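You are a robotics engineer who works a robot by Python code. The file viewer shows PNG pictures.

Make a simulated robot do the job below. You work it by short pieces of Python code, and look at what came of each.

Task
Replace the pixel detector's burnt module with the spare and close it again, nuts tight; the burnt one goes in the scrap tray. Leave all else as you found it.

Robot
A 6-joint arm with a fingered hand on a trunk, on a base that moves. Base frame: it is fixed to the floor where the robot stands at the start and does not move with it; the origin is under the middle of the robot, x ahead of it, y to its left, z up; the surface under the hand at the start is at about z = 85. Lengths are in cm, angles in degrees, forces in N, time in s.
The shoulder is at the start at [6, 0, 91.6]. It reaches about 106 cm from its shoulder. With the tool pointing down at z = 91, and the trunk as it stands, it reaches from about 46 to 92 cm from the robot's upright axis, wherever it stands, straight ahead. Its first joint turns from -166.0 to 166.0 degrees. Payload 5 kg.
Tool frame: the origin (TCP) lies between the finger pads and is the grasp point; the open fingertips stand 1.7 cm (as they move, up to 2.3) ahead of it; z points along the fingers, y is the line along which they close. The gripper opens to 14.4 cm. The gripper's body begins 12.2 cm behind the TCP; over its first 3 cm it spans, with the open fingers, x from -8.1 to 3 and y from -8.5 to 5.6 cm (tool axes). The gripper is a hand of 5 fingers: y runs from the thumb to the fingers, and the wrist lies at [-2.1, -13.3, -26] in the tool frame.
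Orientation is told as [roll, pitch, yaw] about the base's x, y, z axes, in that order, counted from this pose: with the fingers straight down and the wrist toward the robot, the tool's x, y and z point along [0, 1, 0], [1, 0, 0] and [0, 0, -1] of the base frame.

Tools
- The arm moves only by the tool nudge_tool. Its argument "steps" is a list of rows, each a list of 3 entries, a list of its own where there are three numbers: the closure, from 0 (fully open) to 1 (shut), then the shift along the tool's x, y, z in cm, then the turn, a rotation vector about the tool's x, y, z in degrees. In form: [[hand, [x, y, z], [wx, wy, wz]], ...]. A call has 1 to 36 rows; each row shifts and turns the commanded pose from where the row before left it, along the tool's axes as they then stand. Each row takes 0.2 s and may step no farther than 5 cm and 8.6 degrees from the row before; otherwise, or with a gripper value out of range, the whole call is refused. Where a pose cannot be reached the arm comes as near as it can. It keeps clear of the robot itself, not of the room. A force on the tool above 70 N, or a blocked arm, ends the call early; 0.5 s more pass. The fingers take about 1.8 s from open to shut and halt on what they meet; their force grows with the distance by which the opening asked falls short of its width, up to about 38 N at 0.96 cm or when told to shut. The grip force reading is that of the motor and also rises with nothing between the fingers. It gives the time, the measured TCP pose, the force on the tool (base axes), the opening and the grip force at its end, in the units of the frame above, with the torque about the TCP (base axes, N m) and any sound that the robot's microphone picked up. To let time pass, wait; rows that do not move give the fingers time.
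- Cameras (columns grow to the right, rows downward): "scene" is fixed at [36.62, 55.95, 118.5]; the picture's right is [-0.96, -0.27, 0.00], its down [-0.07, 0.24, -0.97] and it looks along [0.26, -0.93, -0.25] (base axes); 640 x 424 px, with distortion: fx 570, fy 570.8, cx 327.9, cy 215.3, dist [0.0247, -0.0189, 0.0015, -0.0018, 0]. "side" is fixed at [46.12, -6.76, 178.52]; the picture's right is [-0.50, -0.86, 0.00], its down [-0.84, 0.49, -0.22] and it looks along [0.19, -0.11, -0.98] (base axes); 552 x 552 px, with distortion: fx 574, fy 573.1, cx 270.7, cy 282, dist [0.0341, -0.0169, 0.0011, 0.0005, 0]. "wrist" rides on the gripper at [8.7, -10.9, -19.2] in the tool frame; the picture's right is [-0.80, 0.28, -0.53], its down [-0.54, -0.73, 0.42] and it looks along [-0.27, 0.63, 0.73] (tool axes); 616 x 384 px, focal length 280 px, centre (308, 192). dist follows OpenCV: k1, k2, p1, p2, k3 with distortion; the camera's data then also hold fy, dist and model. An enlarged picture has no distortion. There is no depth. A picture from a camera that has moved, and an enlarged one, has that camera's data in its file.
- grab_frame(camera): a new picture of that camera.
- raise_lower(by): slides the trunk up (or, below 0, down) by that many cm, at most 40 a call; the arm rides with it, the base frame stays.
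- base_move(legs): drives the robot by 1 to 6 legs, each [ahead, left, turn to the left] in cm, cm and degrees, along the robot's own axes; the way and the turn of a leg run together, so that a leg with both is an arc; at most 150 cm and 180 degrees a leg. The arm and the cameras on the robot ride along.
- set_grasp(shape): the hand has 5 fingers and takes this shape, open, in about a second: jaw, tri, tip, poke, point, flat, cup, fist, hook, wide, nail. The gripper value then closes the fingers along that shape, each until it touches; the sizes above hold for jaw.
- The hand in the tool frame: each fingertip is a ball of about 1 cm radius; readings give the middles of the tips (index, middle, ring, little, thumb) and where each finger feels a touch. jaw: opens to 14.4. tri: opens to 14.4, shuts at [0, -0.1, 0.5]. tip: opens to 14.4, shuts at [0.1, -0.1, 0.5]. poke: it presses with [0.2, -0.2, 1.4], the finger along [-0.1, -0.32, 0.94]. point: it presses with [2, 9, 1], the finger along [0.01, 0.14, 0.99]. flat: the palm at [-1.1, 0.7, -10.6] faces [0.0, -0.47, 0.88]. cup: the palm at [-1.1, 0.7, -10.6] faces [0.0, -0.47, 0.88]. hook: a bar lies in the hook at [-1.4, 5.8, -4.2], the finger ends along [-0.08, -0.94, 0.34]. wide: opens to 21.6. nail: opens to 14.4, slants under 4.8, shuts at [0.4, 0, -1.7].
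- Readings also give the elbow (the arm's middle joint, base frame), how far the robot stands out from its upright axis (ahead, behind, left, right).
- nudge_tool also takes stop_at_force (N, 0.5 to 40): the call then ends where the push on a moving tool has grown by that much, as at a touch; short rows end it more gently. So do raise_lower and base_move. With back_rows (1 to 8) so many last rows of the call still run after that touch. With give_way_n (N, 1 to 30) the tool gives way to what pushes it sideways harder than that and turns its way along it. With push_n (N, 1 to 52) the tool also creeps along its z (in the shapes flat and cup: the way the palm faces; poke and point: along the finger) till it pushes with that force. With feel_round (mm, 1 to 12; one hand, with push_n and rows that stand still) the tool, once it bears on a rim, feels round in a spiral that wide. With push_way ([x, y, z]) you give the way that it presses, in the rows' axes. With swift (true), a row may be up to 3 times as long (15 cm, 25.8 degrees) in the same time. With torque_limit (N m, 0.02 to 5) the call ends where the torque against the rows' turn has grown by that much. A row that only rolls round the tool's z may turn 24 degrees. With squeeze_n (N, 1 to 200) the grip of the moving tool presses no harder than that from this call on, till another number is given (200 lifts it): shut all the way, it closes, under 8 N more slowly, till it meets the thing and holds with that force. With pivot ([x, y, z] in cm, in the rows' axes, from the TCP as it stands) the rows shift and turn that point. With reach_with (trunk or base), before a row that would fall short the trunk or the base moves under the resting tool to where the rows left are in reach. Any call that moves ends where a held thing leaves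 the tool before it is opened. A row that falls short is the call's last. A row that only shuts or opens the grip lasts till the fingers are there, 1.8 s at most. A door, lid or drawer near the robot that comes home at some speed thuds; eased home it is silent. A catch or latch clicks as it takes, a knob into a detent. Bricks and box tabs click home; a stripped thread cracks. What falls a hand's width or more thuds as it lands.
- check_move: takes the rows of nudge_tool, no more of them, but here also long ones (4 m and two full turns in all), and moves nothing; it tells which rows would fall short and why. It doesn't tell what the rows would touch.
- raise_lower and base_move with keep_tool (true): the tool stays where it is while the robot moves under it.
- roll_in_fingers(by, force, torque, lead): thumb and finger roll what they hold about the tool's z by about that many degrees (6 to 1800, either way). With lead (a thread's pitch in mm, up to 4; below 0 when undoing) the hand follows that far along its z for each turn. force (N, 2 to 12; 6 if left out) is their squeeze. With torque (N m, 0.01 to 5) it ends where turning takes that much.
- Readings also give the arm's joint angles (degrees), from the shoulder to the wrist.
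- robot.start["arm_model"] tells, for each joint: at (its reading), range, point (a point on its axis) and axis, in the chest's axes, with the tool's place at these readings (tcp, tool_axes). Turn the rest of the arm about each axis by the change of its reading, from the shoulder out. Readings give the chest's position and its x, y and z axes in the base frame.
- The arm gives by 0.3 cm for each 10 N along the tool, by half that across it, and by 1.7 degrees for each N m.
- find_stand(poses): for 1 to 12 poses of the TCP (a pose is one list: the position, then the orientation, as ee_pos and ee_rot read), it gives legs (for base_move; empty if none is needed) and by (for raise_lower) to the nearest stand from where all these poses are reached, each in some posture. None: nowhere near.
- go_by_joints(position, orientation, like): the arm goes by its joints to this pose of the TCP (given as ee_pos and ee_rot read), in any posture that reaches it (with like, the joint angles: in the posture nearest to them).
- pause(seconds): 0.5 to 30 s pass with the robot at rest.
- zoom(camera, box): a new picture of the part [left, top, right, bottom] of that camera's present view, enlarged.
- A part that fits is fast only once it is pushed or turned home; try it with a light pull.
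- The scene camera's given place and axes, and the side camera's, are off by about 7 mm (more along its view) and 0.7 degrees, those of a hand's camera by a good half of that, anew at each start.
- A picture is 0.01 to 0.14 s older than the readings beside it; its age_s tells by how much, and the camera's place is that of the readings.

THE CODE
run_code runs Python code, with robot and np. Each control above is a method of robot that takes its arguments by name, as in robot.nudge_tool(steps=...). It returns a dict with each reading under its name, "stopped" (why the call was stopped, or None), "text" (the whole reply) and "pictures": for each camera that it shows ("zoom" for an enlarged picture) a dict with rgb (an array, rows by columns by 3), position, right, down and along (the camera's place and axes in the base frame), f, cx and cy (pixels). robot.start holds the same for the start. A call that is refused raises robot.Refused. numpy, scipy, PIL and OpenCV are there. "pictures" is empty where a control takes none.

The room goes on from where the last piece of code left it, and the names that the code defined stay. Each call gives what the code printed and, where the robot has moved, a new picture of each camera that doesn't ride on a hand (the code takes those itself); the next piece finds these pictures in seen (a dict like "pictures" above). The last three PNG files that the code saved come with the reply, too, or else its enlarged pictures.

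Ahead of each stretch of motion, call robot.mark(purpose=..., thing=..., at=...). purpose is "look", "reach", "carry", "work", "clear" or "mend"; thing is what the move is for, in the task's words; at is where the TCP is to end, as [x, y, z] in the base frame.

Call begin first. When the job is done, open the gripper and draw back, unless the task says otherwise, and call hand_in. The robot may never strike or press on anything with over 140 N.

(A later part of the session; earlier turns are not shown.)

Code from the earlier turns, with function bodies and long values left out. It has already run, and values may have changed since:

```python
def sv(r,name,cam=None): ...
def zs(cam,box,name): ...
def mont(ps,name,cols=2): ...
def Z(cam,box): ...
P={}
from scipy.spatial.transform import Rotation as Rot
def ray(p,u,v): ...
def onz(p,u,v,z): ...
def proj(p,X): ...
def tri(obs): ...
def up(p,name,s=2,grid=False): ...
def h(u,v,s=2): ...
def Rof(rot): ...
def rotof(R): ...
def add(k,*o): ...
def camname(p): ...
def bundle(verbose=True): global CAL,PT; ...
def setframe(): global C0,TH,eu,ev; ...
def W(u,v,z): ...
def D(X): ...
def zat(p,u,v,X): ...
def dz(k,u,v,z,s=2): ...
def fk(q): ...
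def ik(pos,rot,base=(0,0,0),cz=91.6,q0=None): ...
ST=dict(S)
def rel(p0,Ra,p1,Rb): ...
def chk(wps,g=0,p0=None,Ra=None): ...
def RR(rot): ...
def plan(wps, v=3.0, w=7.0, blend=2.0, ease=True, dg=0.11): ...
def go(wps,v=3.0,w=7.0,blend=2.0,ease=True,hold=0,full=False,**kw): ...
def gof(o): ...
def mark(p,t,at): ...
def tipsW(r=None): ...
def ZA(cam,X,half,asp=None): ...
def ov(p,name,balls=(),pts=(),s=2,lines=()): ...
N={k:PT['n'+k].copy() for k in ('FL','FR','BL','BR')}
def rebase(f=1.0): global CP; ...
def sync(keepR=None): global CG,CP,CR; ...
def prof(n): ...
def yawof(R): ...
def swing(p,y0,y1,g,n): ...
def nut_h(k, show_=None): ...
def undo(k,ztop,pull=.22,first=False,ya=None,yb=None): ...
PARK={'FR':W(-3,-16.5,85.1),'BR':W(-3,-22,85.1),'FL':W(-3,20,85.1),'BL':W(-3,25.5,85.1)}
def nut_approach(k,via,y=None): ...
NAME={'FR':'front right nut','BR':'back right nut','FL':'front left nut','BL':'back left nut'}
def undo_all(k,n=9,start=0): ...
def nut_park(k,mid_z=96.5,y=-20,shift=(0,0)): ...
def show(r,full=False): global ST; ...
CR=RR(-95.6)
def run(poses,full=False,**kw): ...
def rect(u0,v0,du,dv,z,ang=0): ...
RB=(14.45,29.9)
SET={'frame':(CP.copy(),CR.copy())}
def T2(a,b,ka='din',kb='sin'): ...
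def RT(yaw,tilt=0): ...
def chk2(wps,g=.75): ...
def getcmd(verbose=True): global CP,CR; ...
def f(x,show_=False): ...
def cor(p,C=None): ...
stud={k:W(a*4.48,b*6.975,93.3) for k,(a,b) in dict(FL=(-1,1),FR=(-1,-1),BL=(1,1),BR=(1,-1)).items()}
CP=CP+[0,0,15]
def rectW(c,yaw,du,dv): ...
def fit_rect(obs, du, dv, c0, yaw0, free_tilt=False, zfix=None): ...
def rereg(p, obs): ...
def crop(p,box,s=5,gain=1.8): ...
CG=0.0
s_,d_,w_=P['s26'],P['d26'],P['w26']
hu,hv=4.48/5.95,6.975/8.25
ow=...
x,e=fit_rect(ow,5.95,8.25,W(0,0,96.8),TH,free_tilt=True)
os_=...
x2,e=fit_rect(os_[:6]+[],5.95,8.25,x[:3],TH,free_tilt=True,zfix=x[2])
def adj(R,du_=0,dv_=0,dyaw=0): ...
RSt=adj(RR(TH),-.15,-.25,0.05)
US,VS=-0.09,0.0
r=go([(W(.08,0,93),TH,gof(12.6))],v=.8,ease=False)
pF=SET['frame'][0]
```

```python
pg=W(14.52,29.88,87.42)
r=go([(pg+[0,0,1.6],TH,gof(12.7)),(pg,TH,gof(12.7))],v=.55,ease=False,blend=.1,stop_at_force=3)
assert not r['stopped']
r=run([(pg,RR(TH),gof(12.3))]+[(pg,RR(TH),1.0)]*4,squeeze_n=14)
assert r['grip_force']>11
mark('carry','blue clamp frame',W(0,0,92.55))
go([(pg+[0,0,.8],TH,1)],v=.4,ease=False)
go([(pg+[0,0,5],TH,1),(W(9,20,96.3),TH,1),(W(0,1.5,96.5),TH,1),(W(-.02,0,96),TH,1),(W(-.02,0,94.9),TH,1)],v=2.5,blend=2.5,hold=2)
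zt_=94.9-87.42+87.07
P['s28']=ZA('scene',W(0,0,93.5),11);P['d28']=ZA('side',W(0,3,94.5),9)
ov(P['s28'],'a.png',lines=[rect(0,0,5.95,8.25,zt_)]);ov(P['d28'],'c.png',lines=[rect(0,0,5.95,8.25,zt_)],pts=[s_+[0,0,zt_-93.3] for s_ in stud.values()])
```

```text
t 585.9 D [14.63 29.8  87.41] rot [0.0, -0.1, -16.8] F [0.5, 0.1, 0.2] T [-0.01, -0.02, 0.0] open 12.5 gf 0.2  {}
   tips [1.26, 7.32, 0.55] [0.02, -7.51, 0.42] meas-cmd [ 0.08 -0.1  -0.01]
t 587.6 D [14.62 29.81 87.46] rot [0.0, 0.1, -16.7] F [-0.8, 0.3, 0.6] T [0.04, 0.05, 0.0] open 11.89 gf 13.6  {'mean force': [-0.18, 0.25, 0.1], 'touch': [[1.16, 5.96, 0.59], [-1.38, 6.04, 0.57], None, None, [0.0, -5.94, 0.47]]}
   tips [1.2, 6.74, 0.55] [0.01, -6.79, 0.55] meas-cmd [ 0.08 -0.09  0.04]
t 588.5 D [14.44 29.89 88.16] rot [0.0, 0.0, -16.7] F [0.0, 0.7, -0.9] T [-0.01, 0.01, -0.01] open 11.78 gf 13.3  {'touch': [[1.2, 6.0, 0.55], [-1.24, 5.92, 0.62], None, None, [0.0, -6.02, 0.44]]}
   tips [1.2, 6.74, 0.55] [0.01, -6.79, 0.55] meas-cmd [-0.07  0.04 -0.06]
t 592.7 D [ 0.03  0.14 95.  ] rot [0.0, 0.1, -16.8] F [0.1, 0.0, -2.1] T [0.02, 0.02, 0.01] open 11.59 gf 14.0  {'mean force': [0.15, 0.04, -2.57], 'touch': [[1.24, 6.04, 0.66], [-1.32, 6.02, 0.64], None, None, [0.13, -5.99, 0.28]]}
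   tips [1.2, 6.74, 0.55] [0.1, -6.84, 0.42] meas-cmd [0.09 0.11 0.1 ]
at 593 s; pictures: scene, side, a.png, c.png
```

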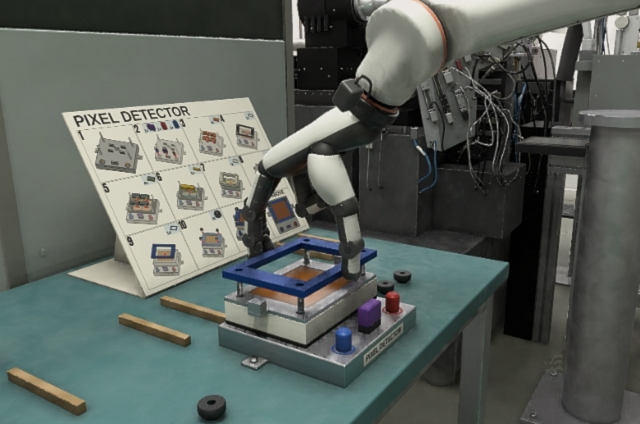

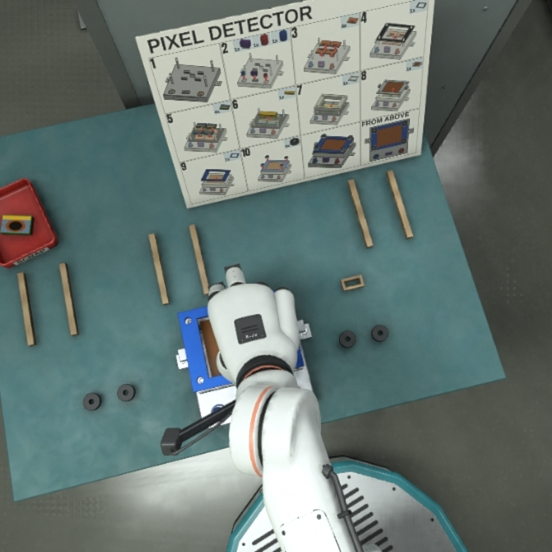

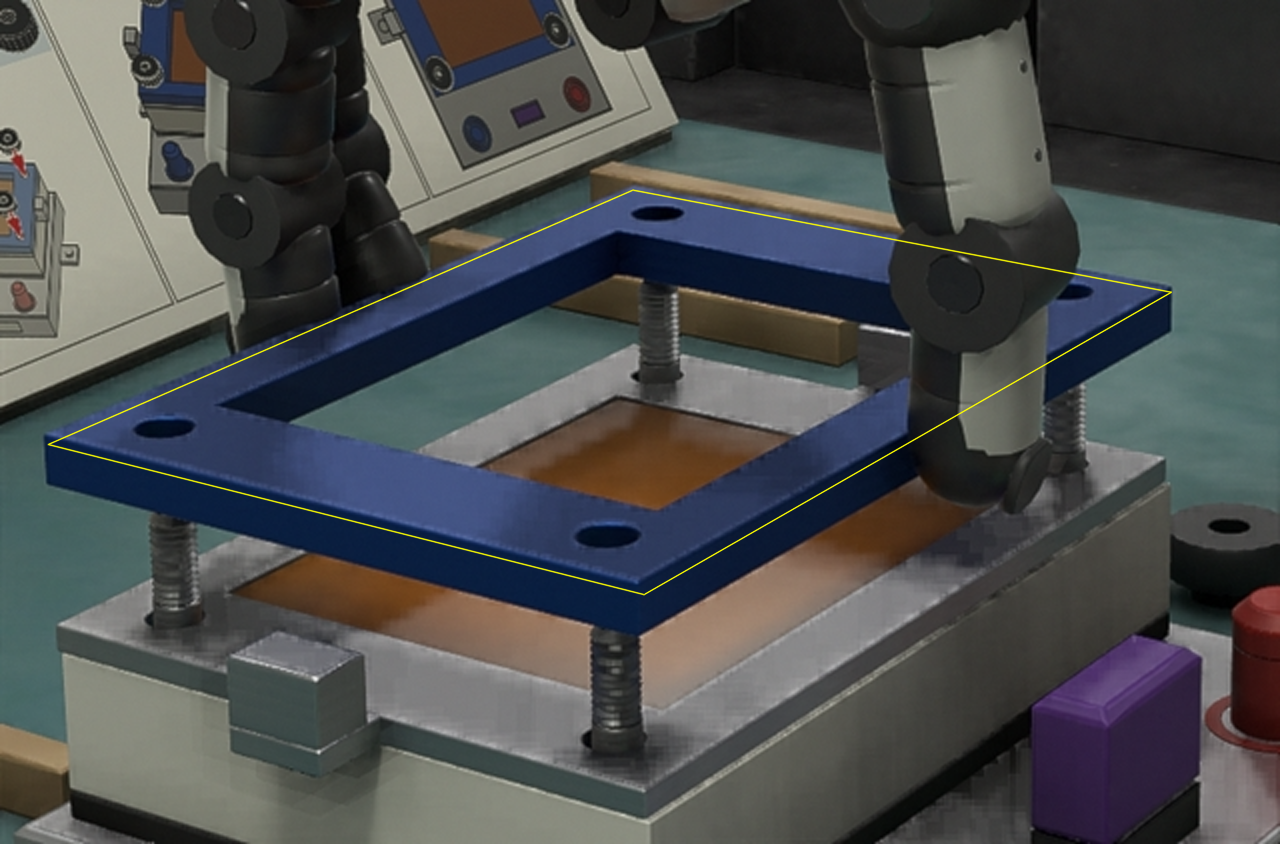

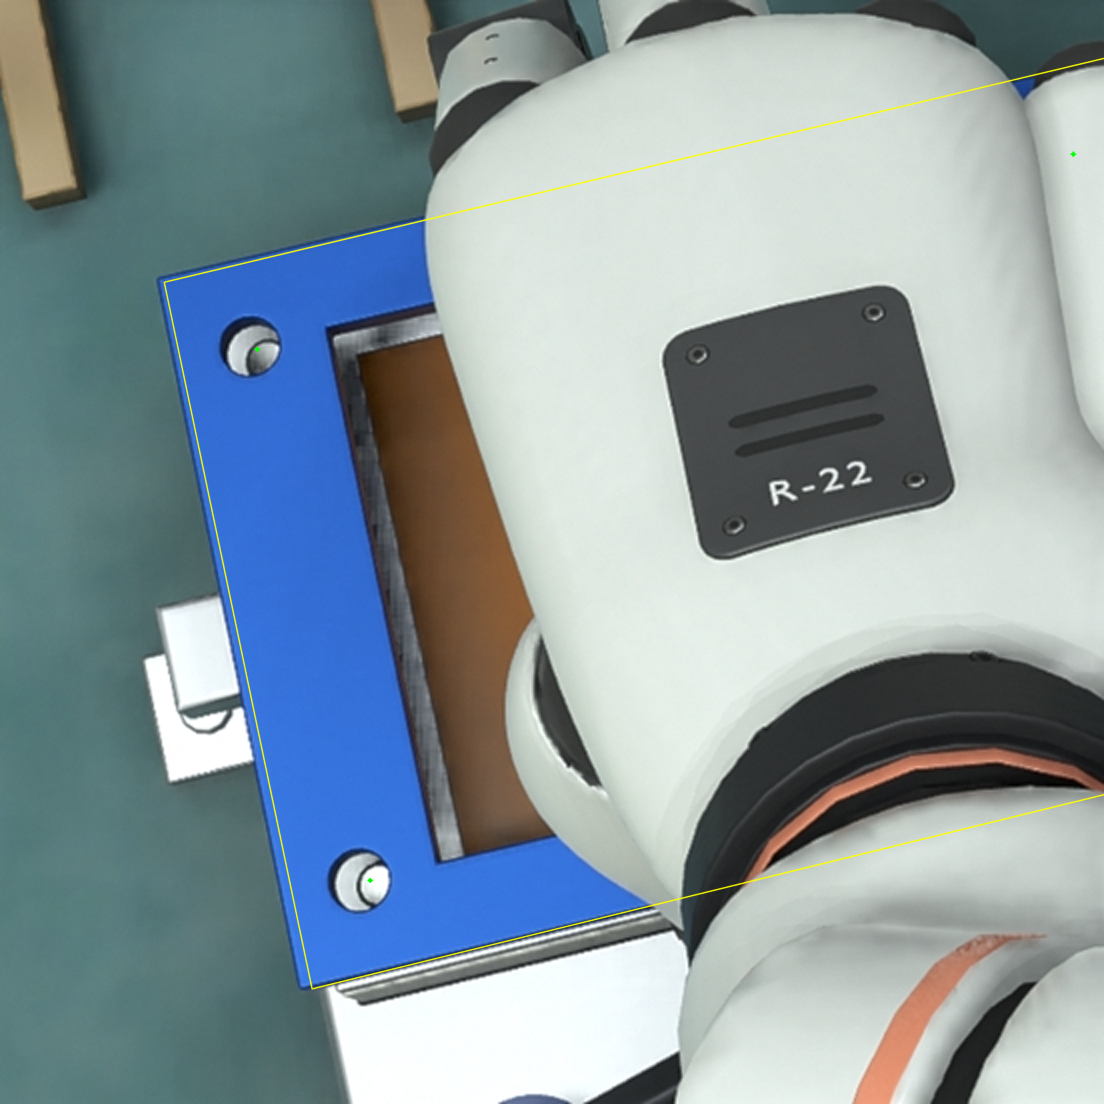

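```python
s_,d_=P['s28'],P['d28']
ow=[(d_,250,347,(hu,hv,0)),(d_,359.5,880.5,(-hu,hv,0)),(d_,157,277,(1,1,0)),(d_,301,988,(-1,1,0)),
    (s_,164,428,(hu,hv,0)),(s_,607,535,(-hu,hv,0)),(s_,657,213,(hu,-hv,0)),(s_,640,583,(-1,1,0)),(s_,1171,286,(-1,-1,0)),(s_,45,435,(1,1,0))]
x,e=fit_rect(ow,5.95,8.25,W(0,0,94.6),TH,free_tilt=True);dd=D(x[:3]);print('frame',dd,x[3]-TH,x[4:],e)
assert abs(dd[0])<.3 and abs(dd[1])<.3 and abs(x[3]-TH)<1
c=D(CP);UF,VF=c[0]-dd[0],c[1]-dd[1]*.85;RF=adj(CR,-x[4]*.7,-x[5]*.7,-(x[3]-TH)*.7); zseat=c[2]-(dd[2]-92.22);print(UF,VF,zseat)
r=go([(W(UF,VF,c[2]-.2),RF,1),(W(UF,VF,zseat+.4),RF,1)],v=.3,ease=False,blend=.05,stop_at_force=4)
if not r['stopped']:
    r=go([(W(UF,VF,zseat-.2),RF,1)],v=.2,ease=False,hold=2,stop_at_force=7)
ov(ZA('scene',W(0,0,91.5),11),'a.png',lines=[rect(0,0,5.95,8.25,92.22)])
```

```text
frame [-0.02  0.1  94.72] -0.3131538820056967 [0.22 0.19] 0.04370165534645749
0.04487744052417102 -0.05377056670298516 92.36513344578096
t 594.7 D [-0.18  0.02 92.76] rot [-0.2, -0.1, -16.7] F [0.1, -0.3, -2.0] T [-0.01, -0.02, 0.0] open 11.59 gf 13.9  {'touch': [[1.2, 6.02, 0.57], [-1.32, 6.01, 0.61], None, None, [-0.02, -5.95, 0.27]]}
   tips [1.2, 6.74, 0.55] [-0.01, -6.8, 0.42] meas-cmd [-0.19  0.14 -0.01]
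t 595.9 D [-0.01 -0.11 92.49] rot [0.0, -0.3, -16.8] F [0.3, 0.5, 4.2] T [-0.01, -0.05, -0.08] open 11.57 gf 14.2  {'mean force': [0.24, 0.24, 2.5], 'touch': [[1.25, 5.96, 0.59], [-1.29, 6.04, 0.6], None, None, [0.0, -5.97, 0.34]]}
   tips [1.2, 6.74, 0.55] [-0.01, -6.8, 0.42] meas-cmd [-0.07 -0.03  0.32]
at 596 s; pictures: scene, side, a.png
```

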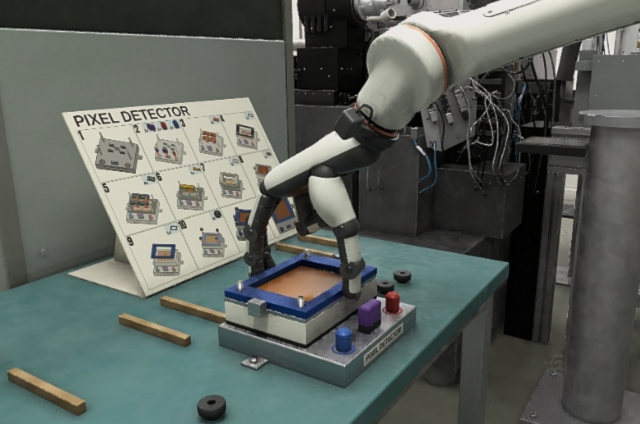

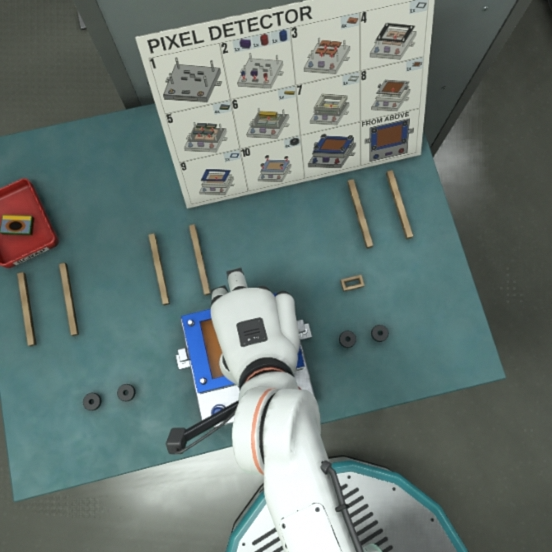

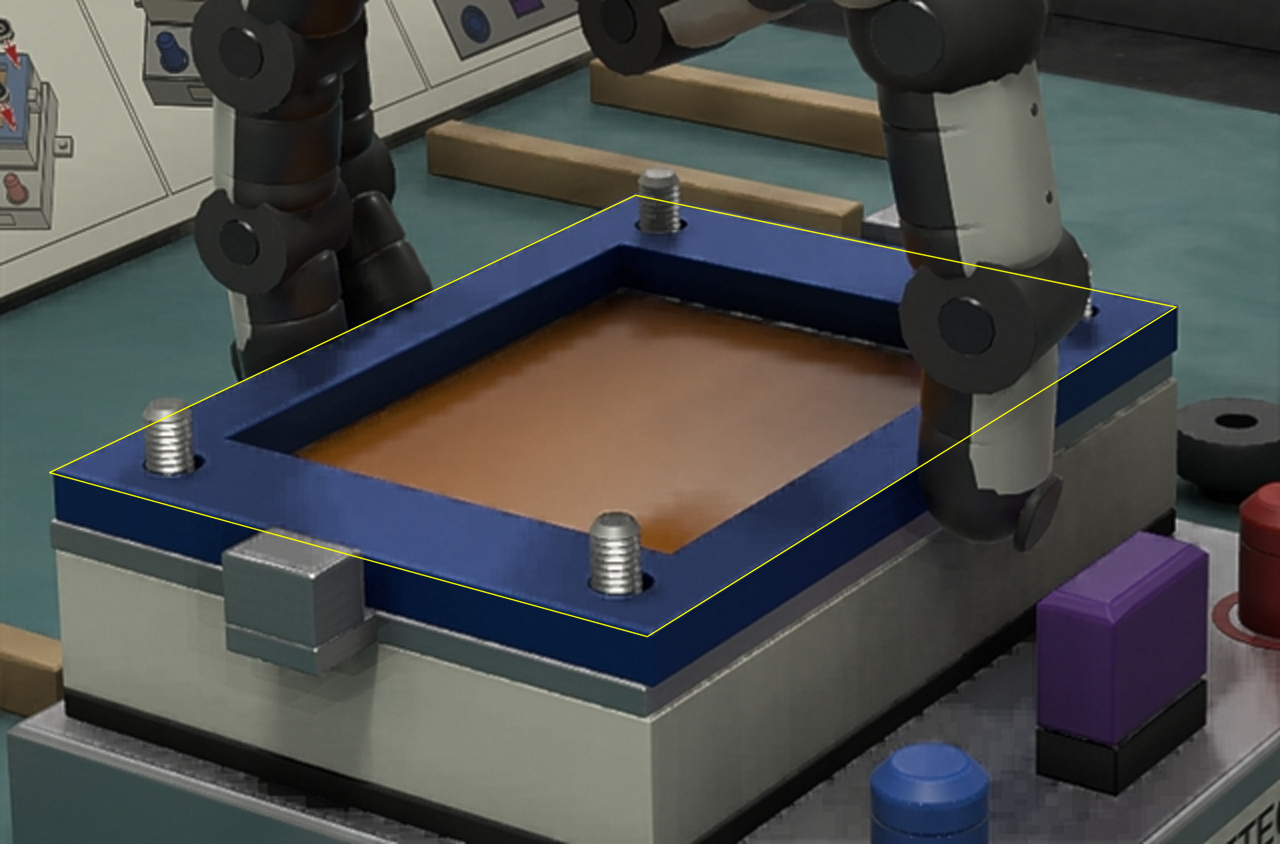

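```python
print(CP,D(CP),yawof(CR),CG)
print(stud); print(N); print(NAME); print(PARK)
print(ST['text'])
```

```text
[58.31 -7.94 92.16] [ 0.04 -0.06 92.16] -16.53607411779341 1.0
{'FL': array([56.02,  0.1 , 93.3 ]), 'FR': array([ 51.99, -13.25,  93.3 ]), 'BL': array([64.6 , -2.49, 93.3 ]), 'BR': array([ 60.57, -15.84,  93.3 ])}
{'FL': array([56.03,  0.15, 93.72]), 'FR': array([ 51.95, -13.3 ,  93.72]), 'BL': array([64.56, -2.43, 93.72]), 'BR': array([ 60.52, -15.88,  93.73])}
{'FR': 'front right nut', 'BR': 'back right nut', 'FL': 'front left nut', 'BL': 'back left nut'}
{'FR': array([ 50.56, -22.84,  85.1 ]), 'BR': array([ 48.98, -28.11,  85.1 ]), 'FL': array([61.1, 12.1, 85.1]), 'BL': array([62.69, 17.37, 85.1 ])}
clock: 595.9
ee_pos: [58.25, -7.97, 92.49]
ee_rot: [0.0, -0.3, -16.8]
force: [0.3, 0.5, 4.2]
mean force: [0.24, 0.24, 2.5]
torque: [-0.01, -0.05, -0.08]
opening: 11.57
grip_force: 14.2
shape: tri
fingertips: [[1.2, 6.74, 0.55], [-1.3, 6.84, 0.55], [-3.53, -0.62, -9.38], [-5.17, -0.83, -10.04], [-0.01, -6.8, 0.42]]
touch: [[1.25, 5.96, 0.59], [-1.29, 6.04, 0.6], -, -, [0.0, -5.97, 0.34]]
joint angles: [8.8, -7.9, 0.0, 115.6, -18.8, 41.4, 2.1]
elbow: [5.23, 0.38, 126.99]
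joints allow a turn about the tool's z of: [140.0, -120.0]
trunk travel left (down, up): [-32.4, 26.6]
robot x, y, heading: [-0.08, 0.29, -0.1]
stands out: [68.3, 31.9, 31.9, 31.9]
chest position: [-0.03, 0.05, 91.56]
chest axes: [[1.0, -0.0028, -0.0005], [0.0028, 1.0, -0.0003], [0.0005, 0.0003, 1.0]]
at 596 s; pictures: none, as the robot has not moved
```

```python
mark('clear','blue frame',W(0.1,-2,98))
p=CP.copy()+[0,0,.2]
r=run([(p,CR,1.0),(p,CR,gof(12.7))],squeeze_n=14)
print(r['opening'],r['touch'],r['force'])
r=go([(W(0.12,-.05,94.6),CR,gof(12.7)),(W(0.1,-2,98),CR,gof(12.7))],v=1.6)
show(r,True)
P={} if 'P' not in globals() else P
P['sc']=robot.grab_frame(camera='scene')['pictures']['scene']
P['sd']=robot.grab_frame(camera='side')['pictures']['side']
ov(ZA('scene',W(0,0,91),12),'a.png',pts=list(stud.values()),s=2)
ov(P['sd'],'b.png',s=2)
```

```text
t 598.3 D [-0.06 -0.04 92.33] rot [0.0, 0.0, -16.6] F [0.3, -0.2, 0.4] T [0.01, 0.0, 0.0] open 12.56 gf 0.1  {}
   tips [1.29, 7.41, 0.61] [0.01, -7.55, 0.4] meas-cmd [-0.09  0.05 -0.03]
Traceback (most recent call last):
  File "code83", line 4, in <module>
    print(r['opening'],r['touch'],r['force'])
                       ~^^^^^^^^^
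KeyError: 'touch'
at 598 s; pictures: scene, side
```

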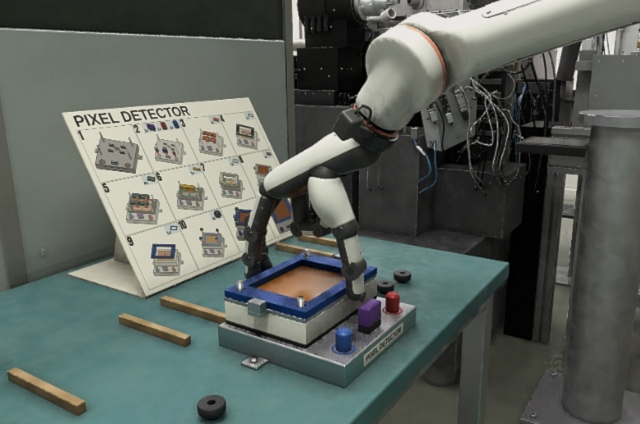

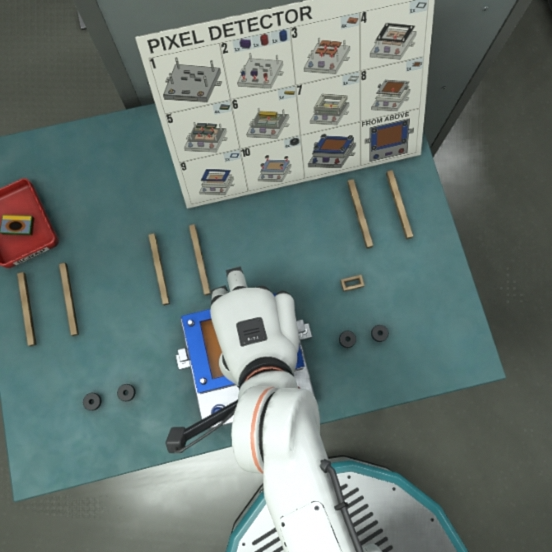

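```python
ims=[]
P['nR']=ZA('side',(PARK['FR']+PARK['BR'])/2+[0,0,1.5],7.5)
P['nL']=ZA('side',(PARK['FL']+PARK['BL'])/2+[0,0,1.5],7.5)
def circ(c,r,n=40): return [np.array(c)+r*np.array([np.cos(a),np.sin(a),0]) for a in np.linspace(0,2*np.pi,n)]
for key,ks,nm in (('nR',['FR','BR'],'a.png'),('nL',['FL','BL'],'b.png')):
    ov(P[key],nm,pts=[PARK[k]+[0,0,1.5] for k in ks],s=2,lines=[circ(PARK[k]+[0,0,1.5],1.375) for k in ks])
print(P['nR']['rgb'].shape)
```

```text
(552, 552, 3)
at 598 s; pictures: a.png, b.png
```

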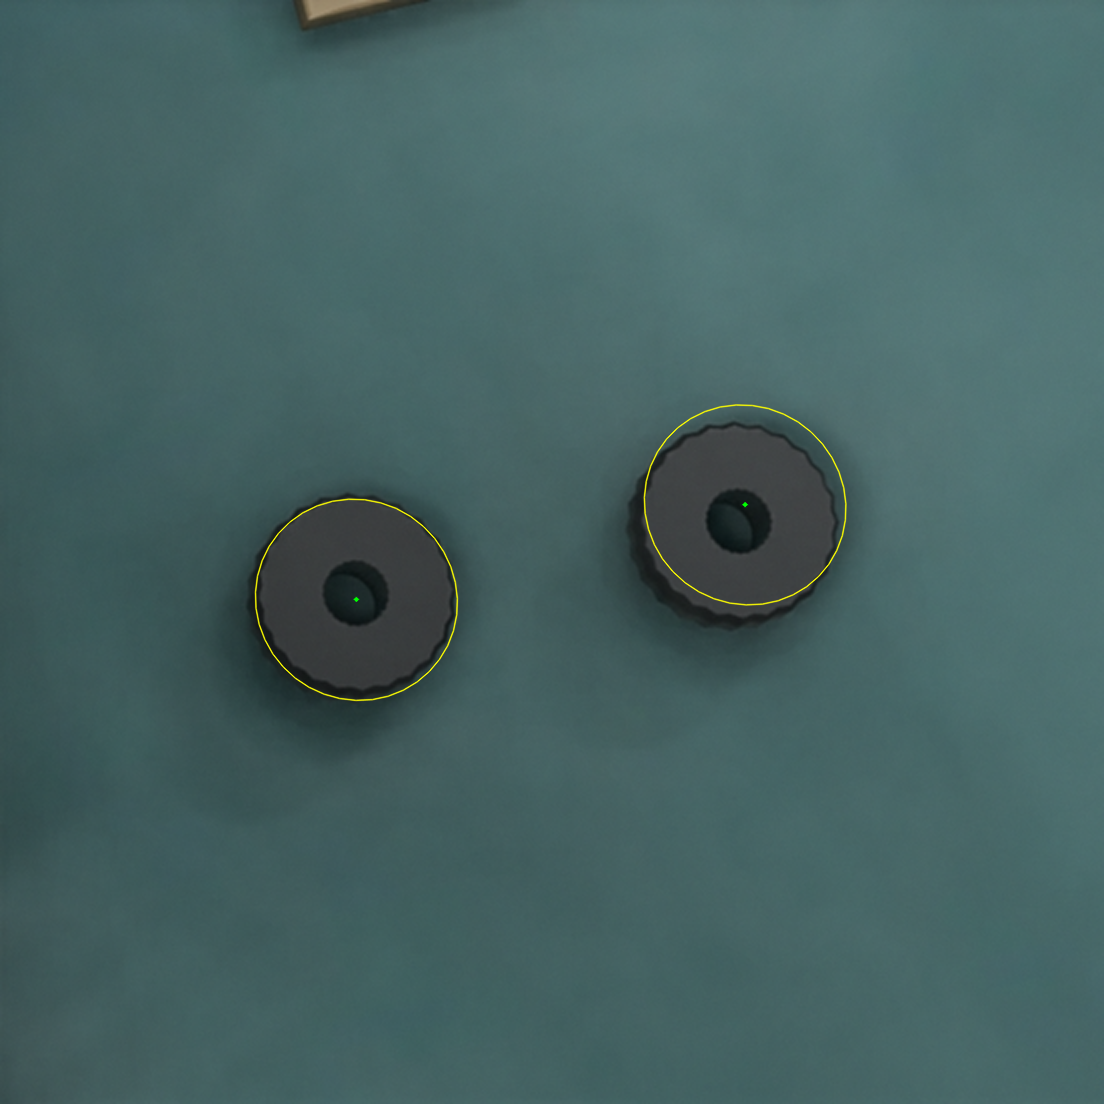

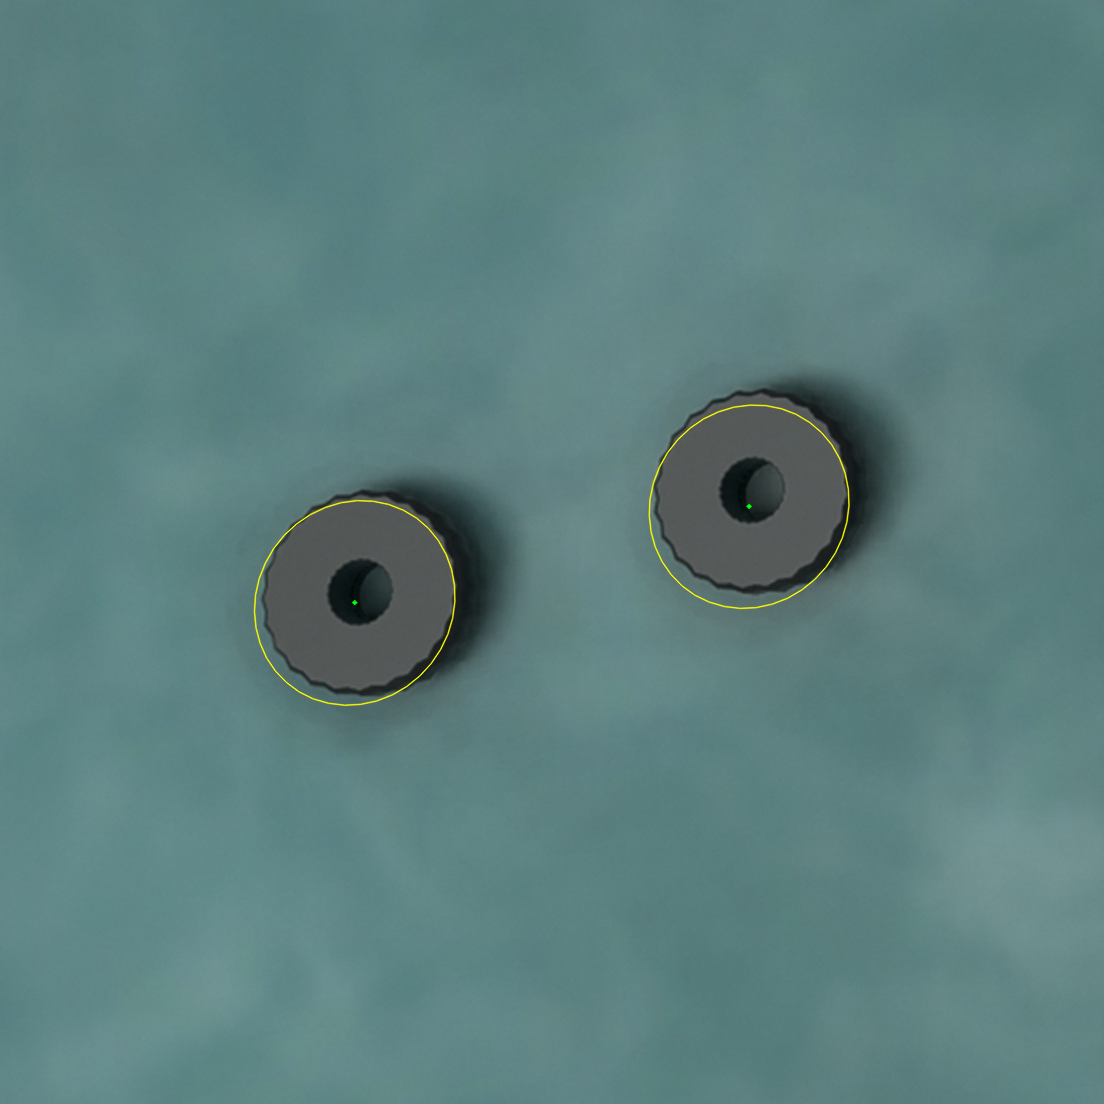

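```python
NP={}
for k,key,uv in (('FR','nR',(355.5,593)),('BR','nR',(738.5,521)),('FL','nL',(752,489.5)),('BL','nL',(360,592))):
    NP[k]=onz(cor(P[key]),*h(*uv,2),86.6); print(k,NP[k],NP[k]-PARK[k],D(NP[k]))
ov(ZA('scene',(NP['FR']+NP['BR'])/2,6),'a.png',s=2,lines=[circ(NP[k],1.375) for k in ('FR','BR')])
ov(ZA('scene',NP['FL'],4),'b.png',s=2,lines=[circ(NP[k],1.375) for k in ('FL',)])
ov(ZA('scene',W(0,0,92),12),'c.png',pts=list(stud.values()),s=2)
for k in NP:
    for y in (-20,20,45,75):
        print(k,y,chk2([(W(0,0,99),-16),(NP[k]+[0,0,8],y),(NP[k]+[0,0,.3],y),(stud[k]+[0,0,4],75),(stud[k]+[0,0,1],75)])[:150])
```

```text
FR [ 50.63 -22.88  86.6 ] [ 0.07 -0.04  1.5 ] [ -3.   -16.58  86.6 ]
BR [ 48.82 -27.91  86.6 ] [-0.15  0.2   1.5 ] [ -3.28 -21.92  86.6 ]
FL [61.28 11.96 86.6 ] [ 0.17 -0.14  1.5 ] [-2.87 19.85 86.6 ]
BL [62.77 17.24 86.6 ] [ 0.08 -0.13  1.5 ] [-2.96 25.33 86.6 ]
FR -20 every row is in reach
FR 20 every row is in reach
FR 45 every row is in reach
FR 75 every row is in reach
BR -20 every row is in reach
BR 20 every row is in reach
BR 45 every row is in reach
BR 75 every row is in reach
FL -20 every row is in reach
FL 20 every row is in reach
FL 45 every row is in reach
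FL 75 every row is in reach
BL -20 every row is in reach
BL 20 every row is in reach
BL 45 every row is in reach
BL 75 every row is in reach
at 598 s; pictures: scene, side, a.png, b.png, c.png
```

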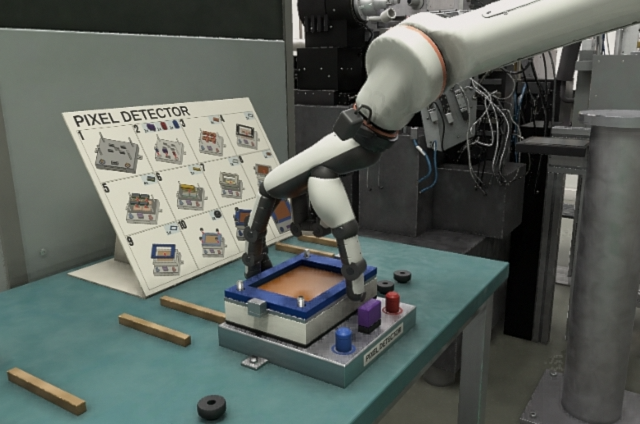

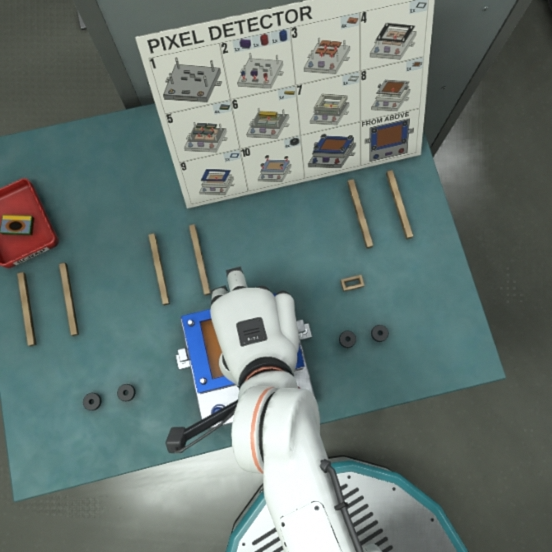

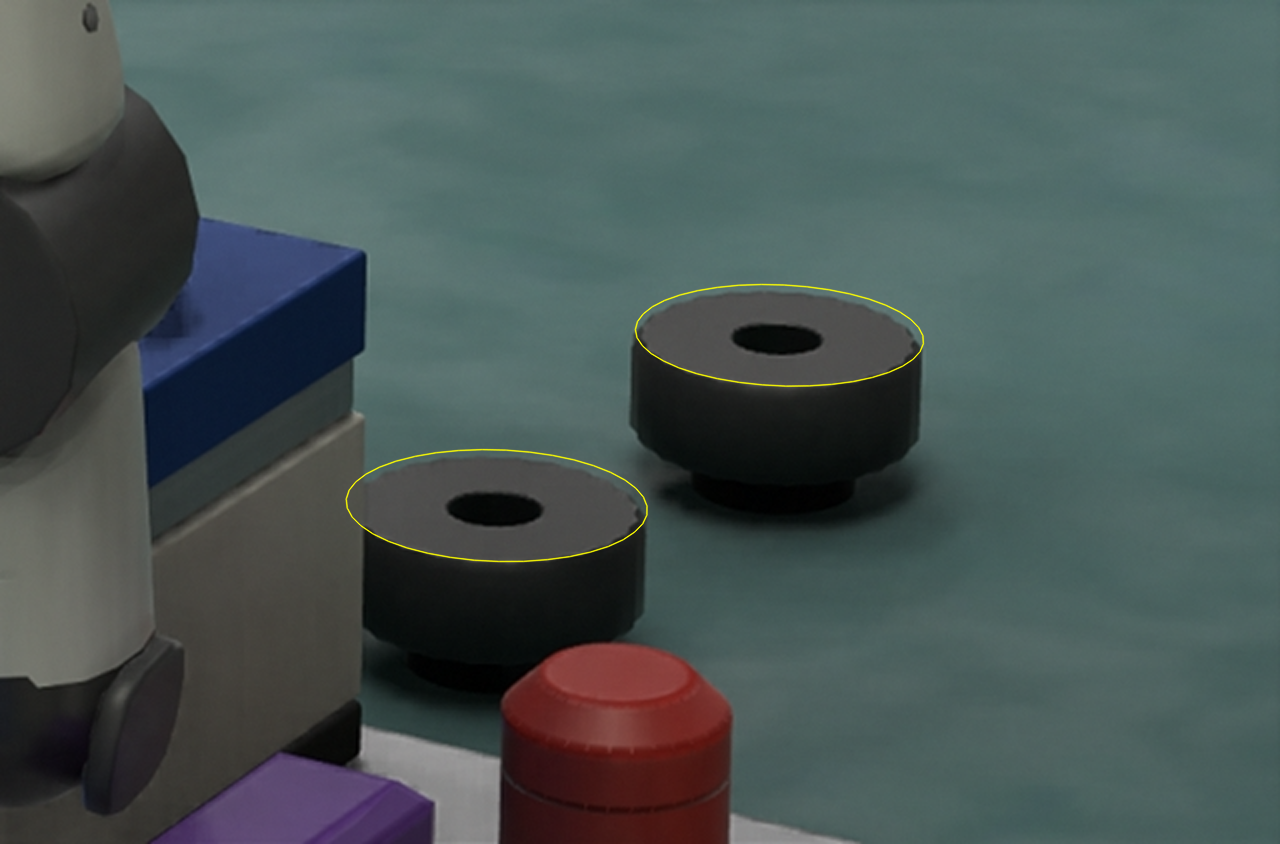

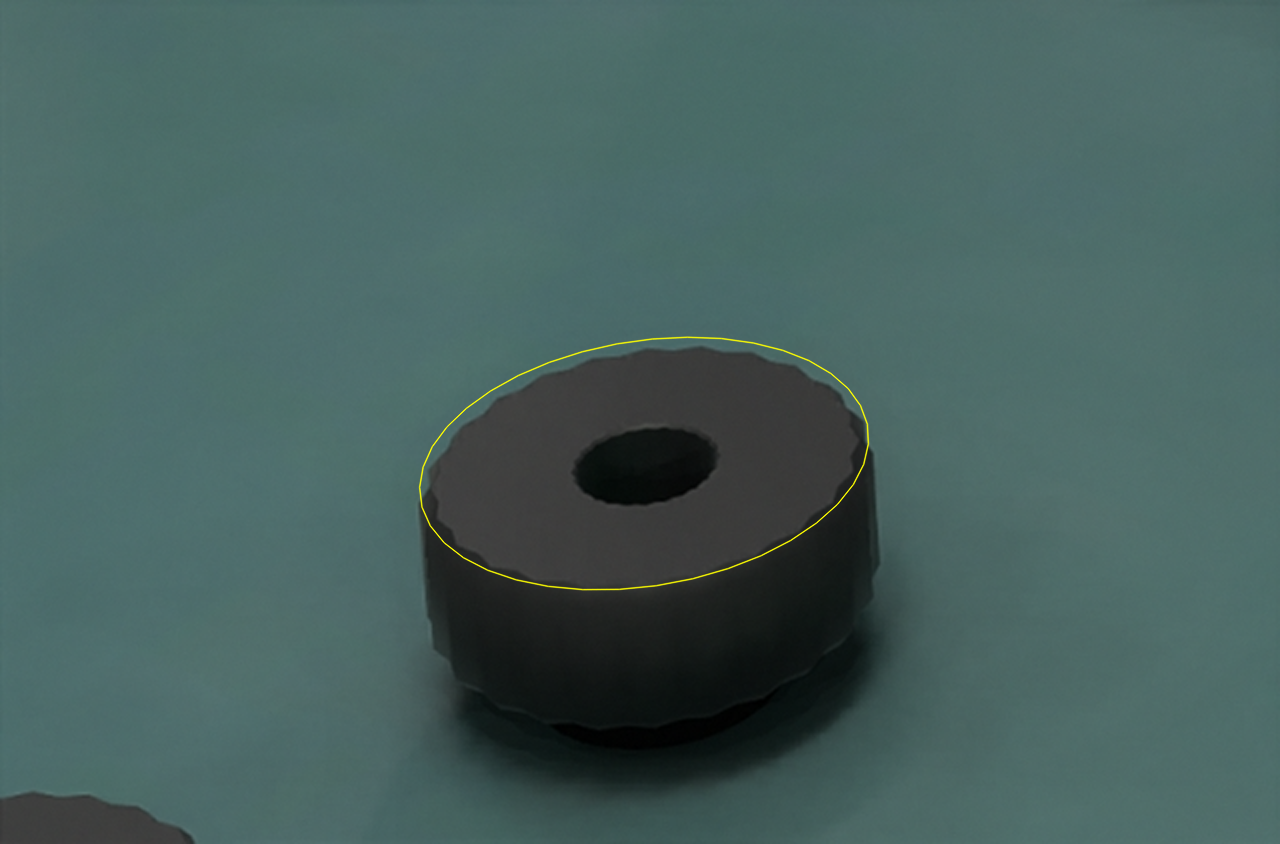

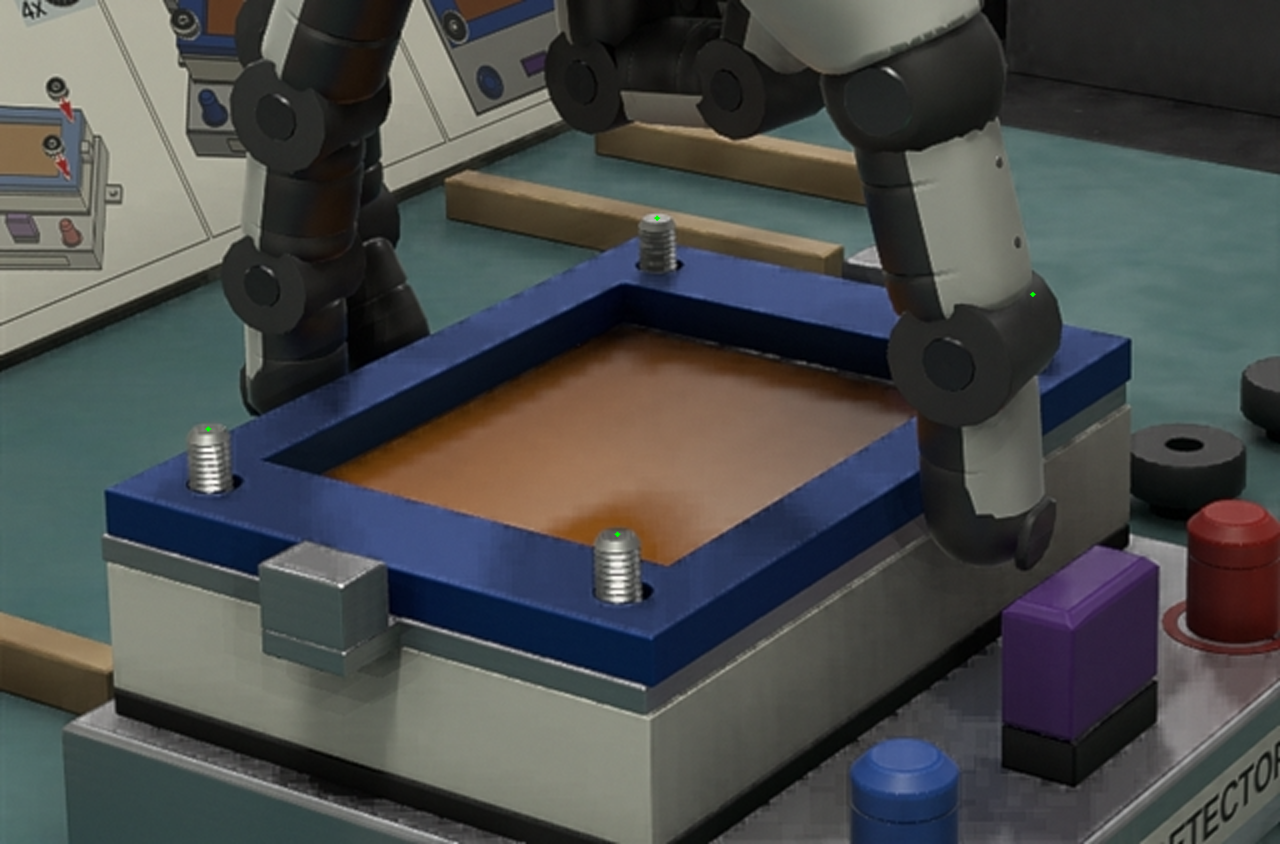

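```python
for k in N: N[k]=np.r_[stud[k][:2],93.72]
YP=5
mark('clear','blue frame',W(-.6,4,98))
r=go([(W(0.1,-.05,95.2),CR,gof(12.7)),(W(-.6,4,98),-11,gof(12.7))],v=1.8)
k='FL'
mark('reach',NAME[k],[*NP[k][:2],86.95])
r=robot.set_grasp(shape='tip'); ST=r; CG=0.0; show(r); getcmd()
r=go([(W(-2.4,17,96),0,gof(6.5)),(np.r_[NP[k][:2],91],YP,gof(4.2)),(np.r_[NP[k][:2],88.2],YP,gof(4.2))],v=2.6,w=8,blend=3)
print(tipsW())
P['w']=robot.grab_frame(camera='wrist')['pictures']['wrist']
tp=tipsW()
ov(ZA('scene',NP[k]+[0,0,.7],5.5),'a.png',balls=[tp[0],tp[4]],s=2,lines=[circ(NP[k],1.375)])
ov(ZA('wrist',NP[k]+[0,0,.7],7),'b.png',balls=[tp[0],tp[4]],s=2,lines=[circ(NP[k],1.375)])
```

```text
t 600.0 D [-0.64  4.02 97.9 ] rot [-0.4, 0.0, -11.3] F [0.1, 0.1, -0.6] T [0.0, 0.01, -0.02] open 12.56 gf 0.0  {}
   tips [1.29, 7.41, 0.61] [0.01, -7.55, 0.4] meas-cmd [-0.03  0.03 -0.1 ]
t 600.9 D [-0.63  3.99 97.85] rot [-0.3, 0.0, -11.3] F [-0.3, 0.4, 0.9] T [0.03, 0.0, -0.04] open 13.12 gf 0.1  {}
   tips [0.07, 8.25, 0.42] [-0.01, -8.18, 0.26] meas-cmd [-0.03  0.01 -0.12]
   cmd fix [-0.03  0.03  0.07] [-0.01  0.09 -0.05] n 13 rms 0.125
t 603.9 D [-2.71 19.92 88.19] rot [-0.1, -0.1, 4.8] F [0.2, -0.6, 0.9] T [0.0, 0.02, 0.02] open 4.27 gf 0.0  {}
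   tips [0.05, 3.02, 0.49] [0.01, -3.14, 0.42] meas-cmd [ 0.17  0.02 -0.01]
[[64.46 12.28 87.71]
 [60.99 10.76 94.97]
 [60.75  8.41 96.15]
 [60.71  6.75 97.02]
 [58.32 11.73 87.76]]
at 604 s; pictures: scene, side, a.png, b.png
```

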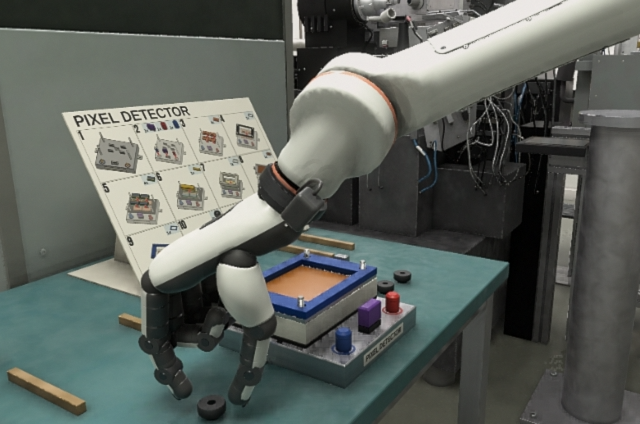

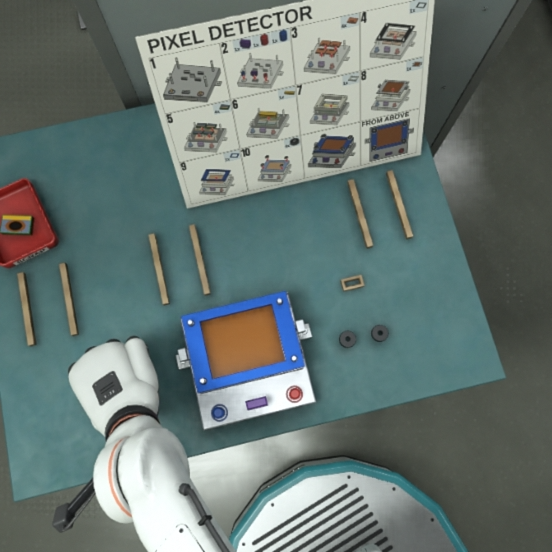

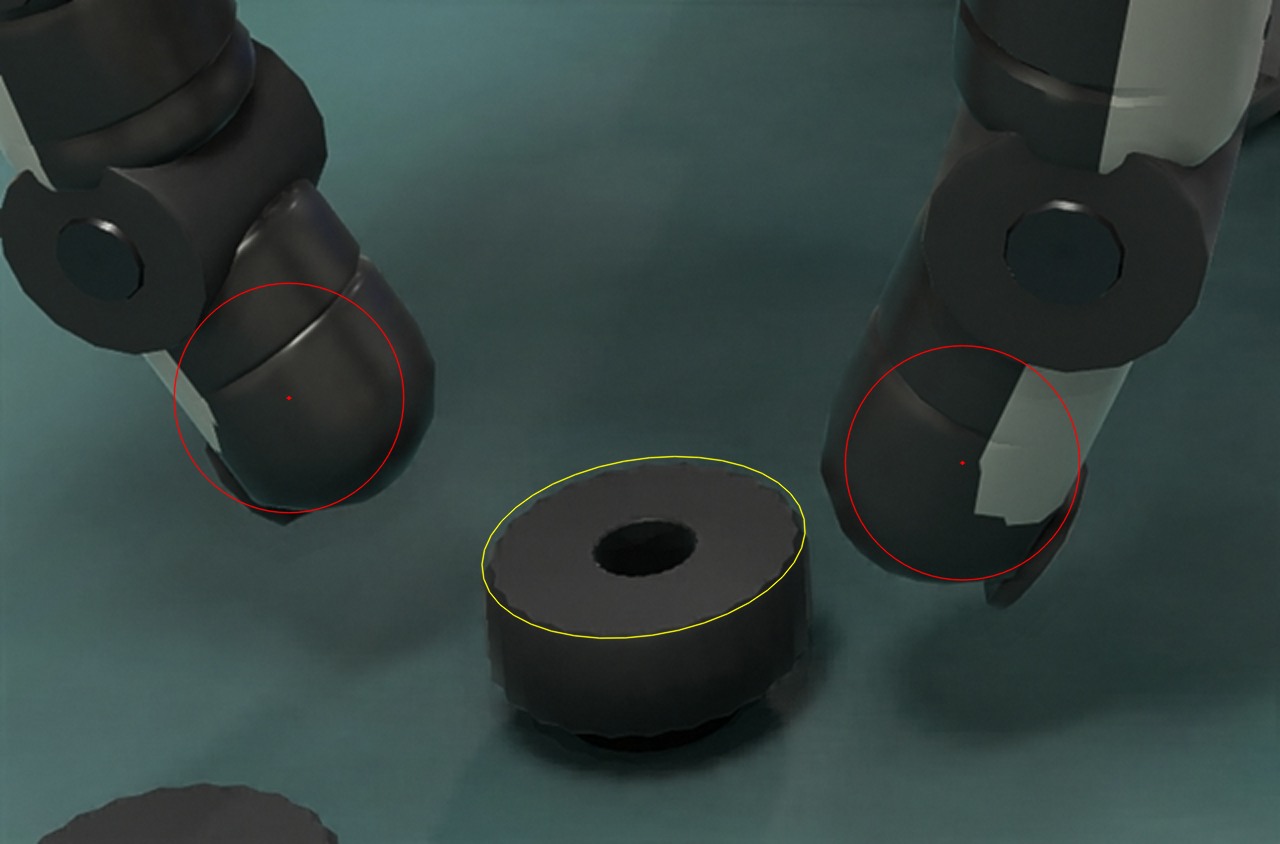

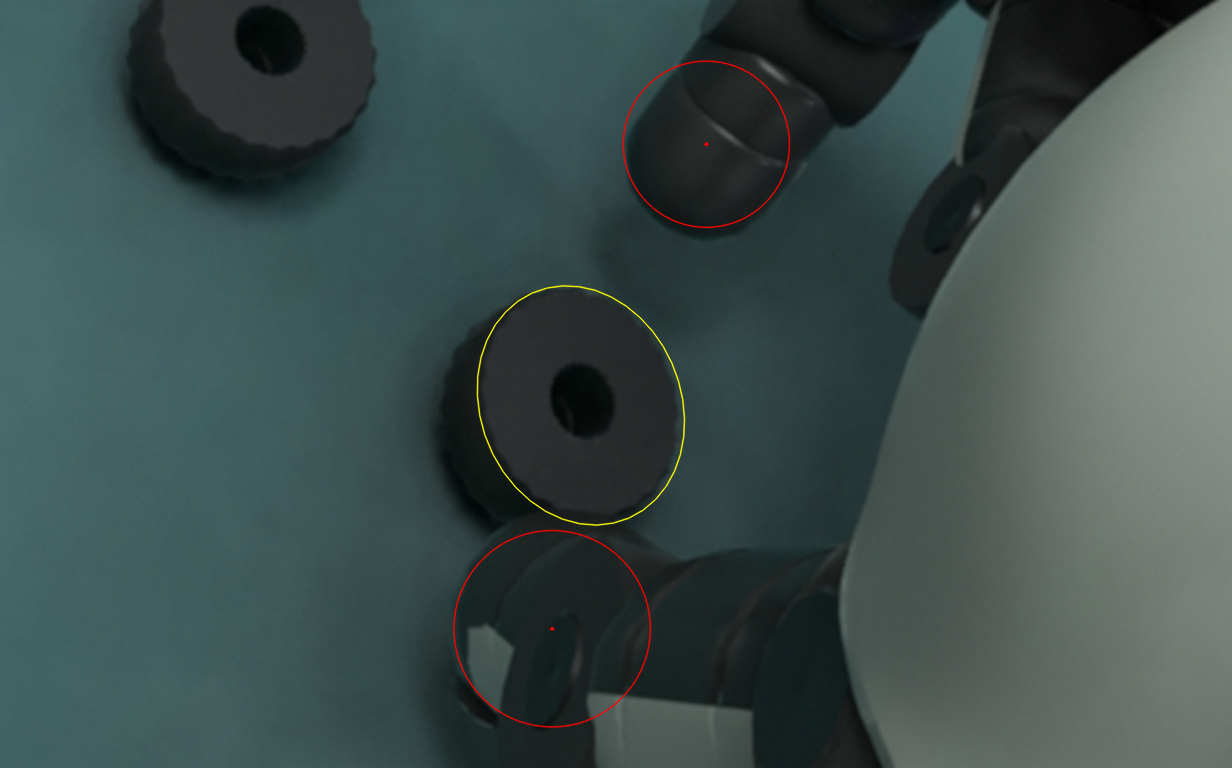

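```python
P['stS']=ZA('side',W(0,0,93),10.5); P['stC']=ZA('scene',W(0,0,93),11)
ov(P['stS'],'a.png',pts=list(stud.values()),s=2,lines=[circ(s_,.4) for s_ in stud.values()])
ov(P['stC'],'b.png',pts=list(stud.values()),s=2)
r=go([(np.r_[NP[k][:2]+[-.03,0],86.88],YP,gof(4.0))],v=.45,ease=False,stop_at_force=4)
r=run([(CP,CR,1.0)]*2,squeeze_n=8)
tp=tipsW()
ov(ZA('scene',NP[k]+[0,0,.2],4.5),'c.png',balls=[tp[0],tp[4]],s=2,lines=[circ(NP[k],1.375)])
print(r['text'])
```

```text
t 604.9 D [-2.9  20.03 86.89] rot [-0.1, -0.1, 4.8] F [1.0, 0.3, 0.4] T [-0.01, -0.02, -0.01] open 4.21 gf 0.2  {}
   tips [0.14, 3.11, 0.62] [0.01, -3.14, 0.42] meas-cmd [0.05 0.18 0.01]
t 606.4 D [-2.9  20.03 86.9 ] rot [-0.1, -0.1, 4.8] F [-0.9, -0.6, 0.1] T [-0.02, 0.0, -0.06] open 2.26 gf 7.8  {'mean force': [0.1, 0.15, 0.0], 'touch': [[-0.01, 1.14, 0.6], None, None, None, [0.27, -1.47, 0.41]]}
   tips [0.05, 1.97, 0.69] [0.05, -2.41, 0.39] meas-cmd [0.03 0.15 0.04]
clock: 606.4
ee_pos: [61.3, 12.14, 86.9]
ee_rot: [-0.1, -0.1, 4.8]
force: [-0.9, -0.6, 0.1]
mean force: [0.1, 0.15, 0.0]
torque: [-0.02, 0.0, -0.06]
opening: 2.26
grip_force: 7.8
shape: tip
fingertips: [[0.05, 1.97, 0.69], [-1.15, -0.5, -7.21], [-3.53, -1.06, -8.45], [-5.11, -1.12, -9.26], [0.05, -2.41, 0.39]]
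touch: [[-0.01, 1.14, 0.6], -, -, -, [0.27, -1.47, 0.41]]
joint angles: [-11.9, 0.6, 0.0, 114.8, -17.3, 32.4, 5.3]
elbow: [9.91, 0.94, 126.9]
joints allow a turn about the tool's z of: [150.0, 0.0]
trunk travel left (down, up): [-32.4, 26.6]
robot x, y, heading: [-0.08, 0.29, -0.1]
stands out: [67.5, 31.9, 31.9, 31.9]
chest position: [-0.01, 0.08, 91.55]
chest axes: [[1.0, -0.0028, -0.0008], [0.0028, 1.0, -0.0006], [0.0008, 0.0006, 1.0]]
at 606 s; pictures: scene, side, a.png, b.png, c.png
```

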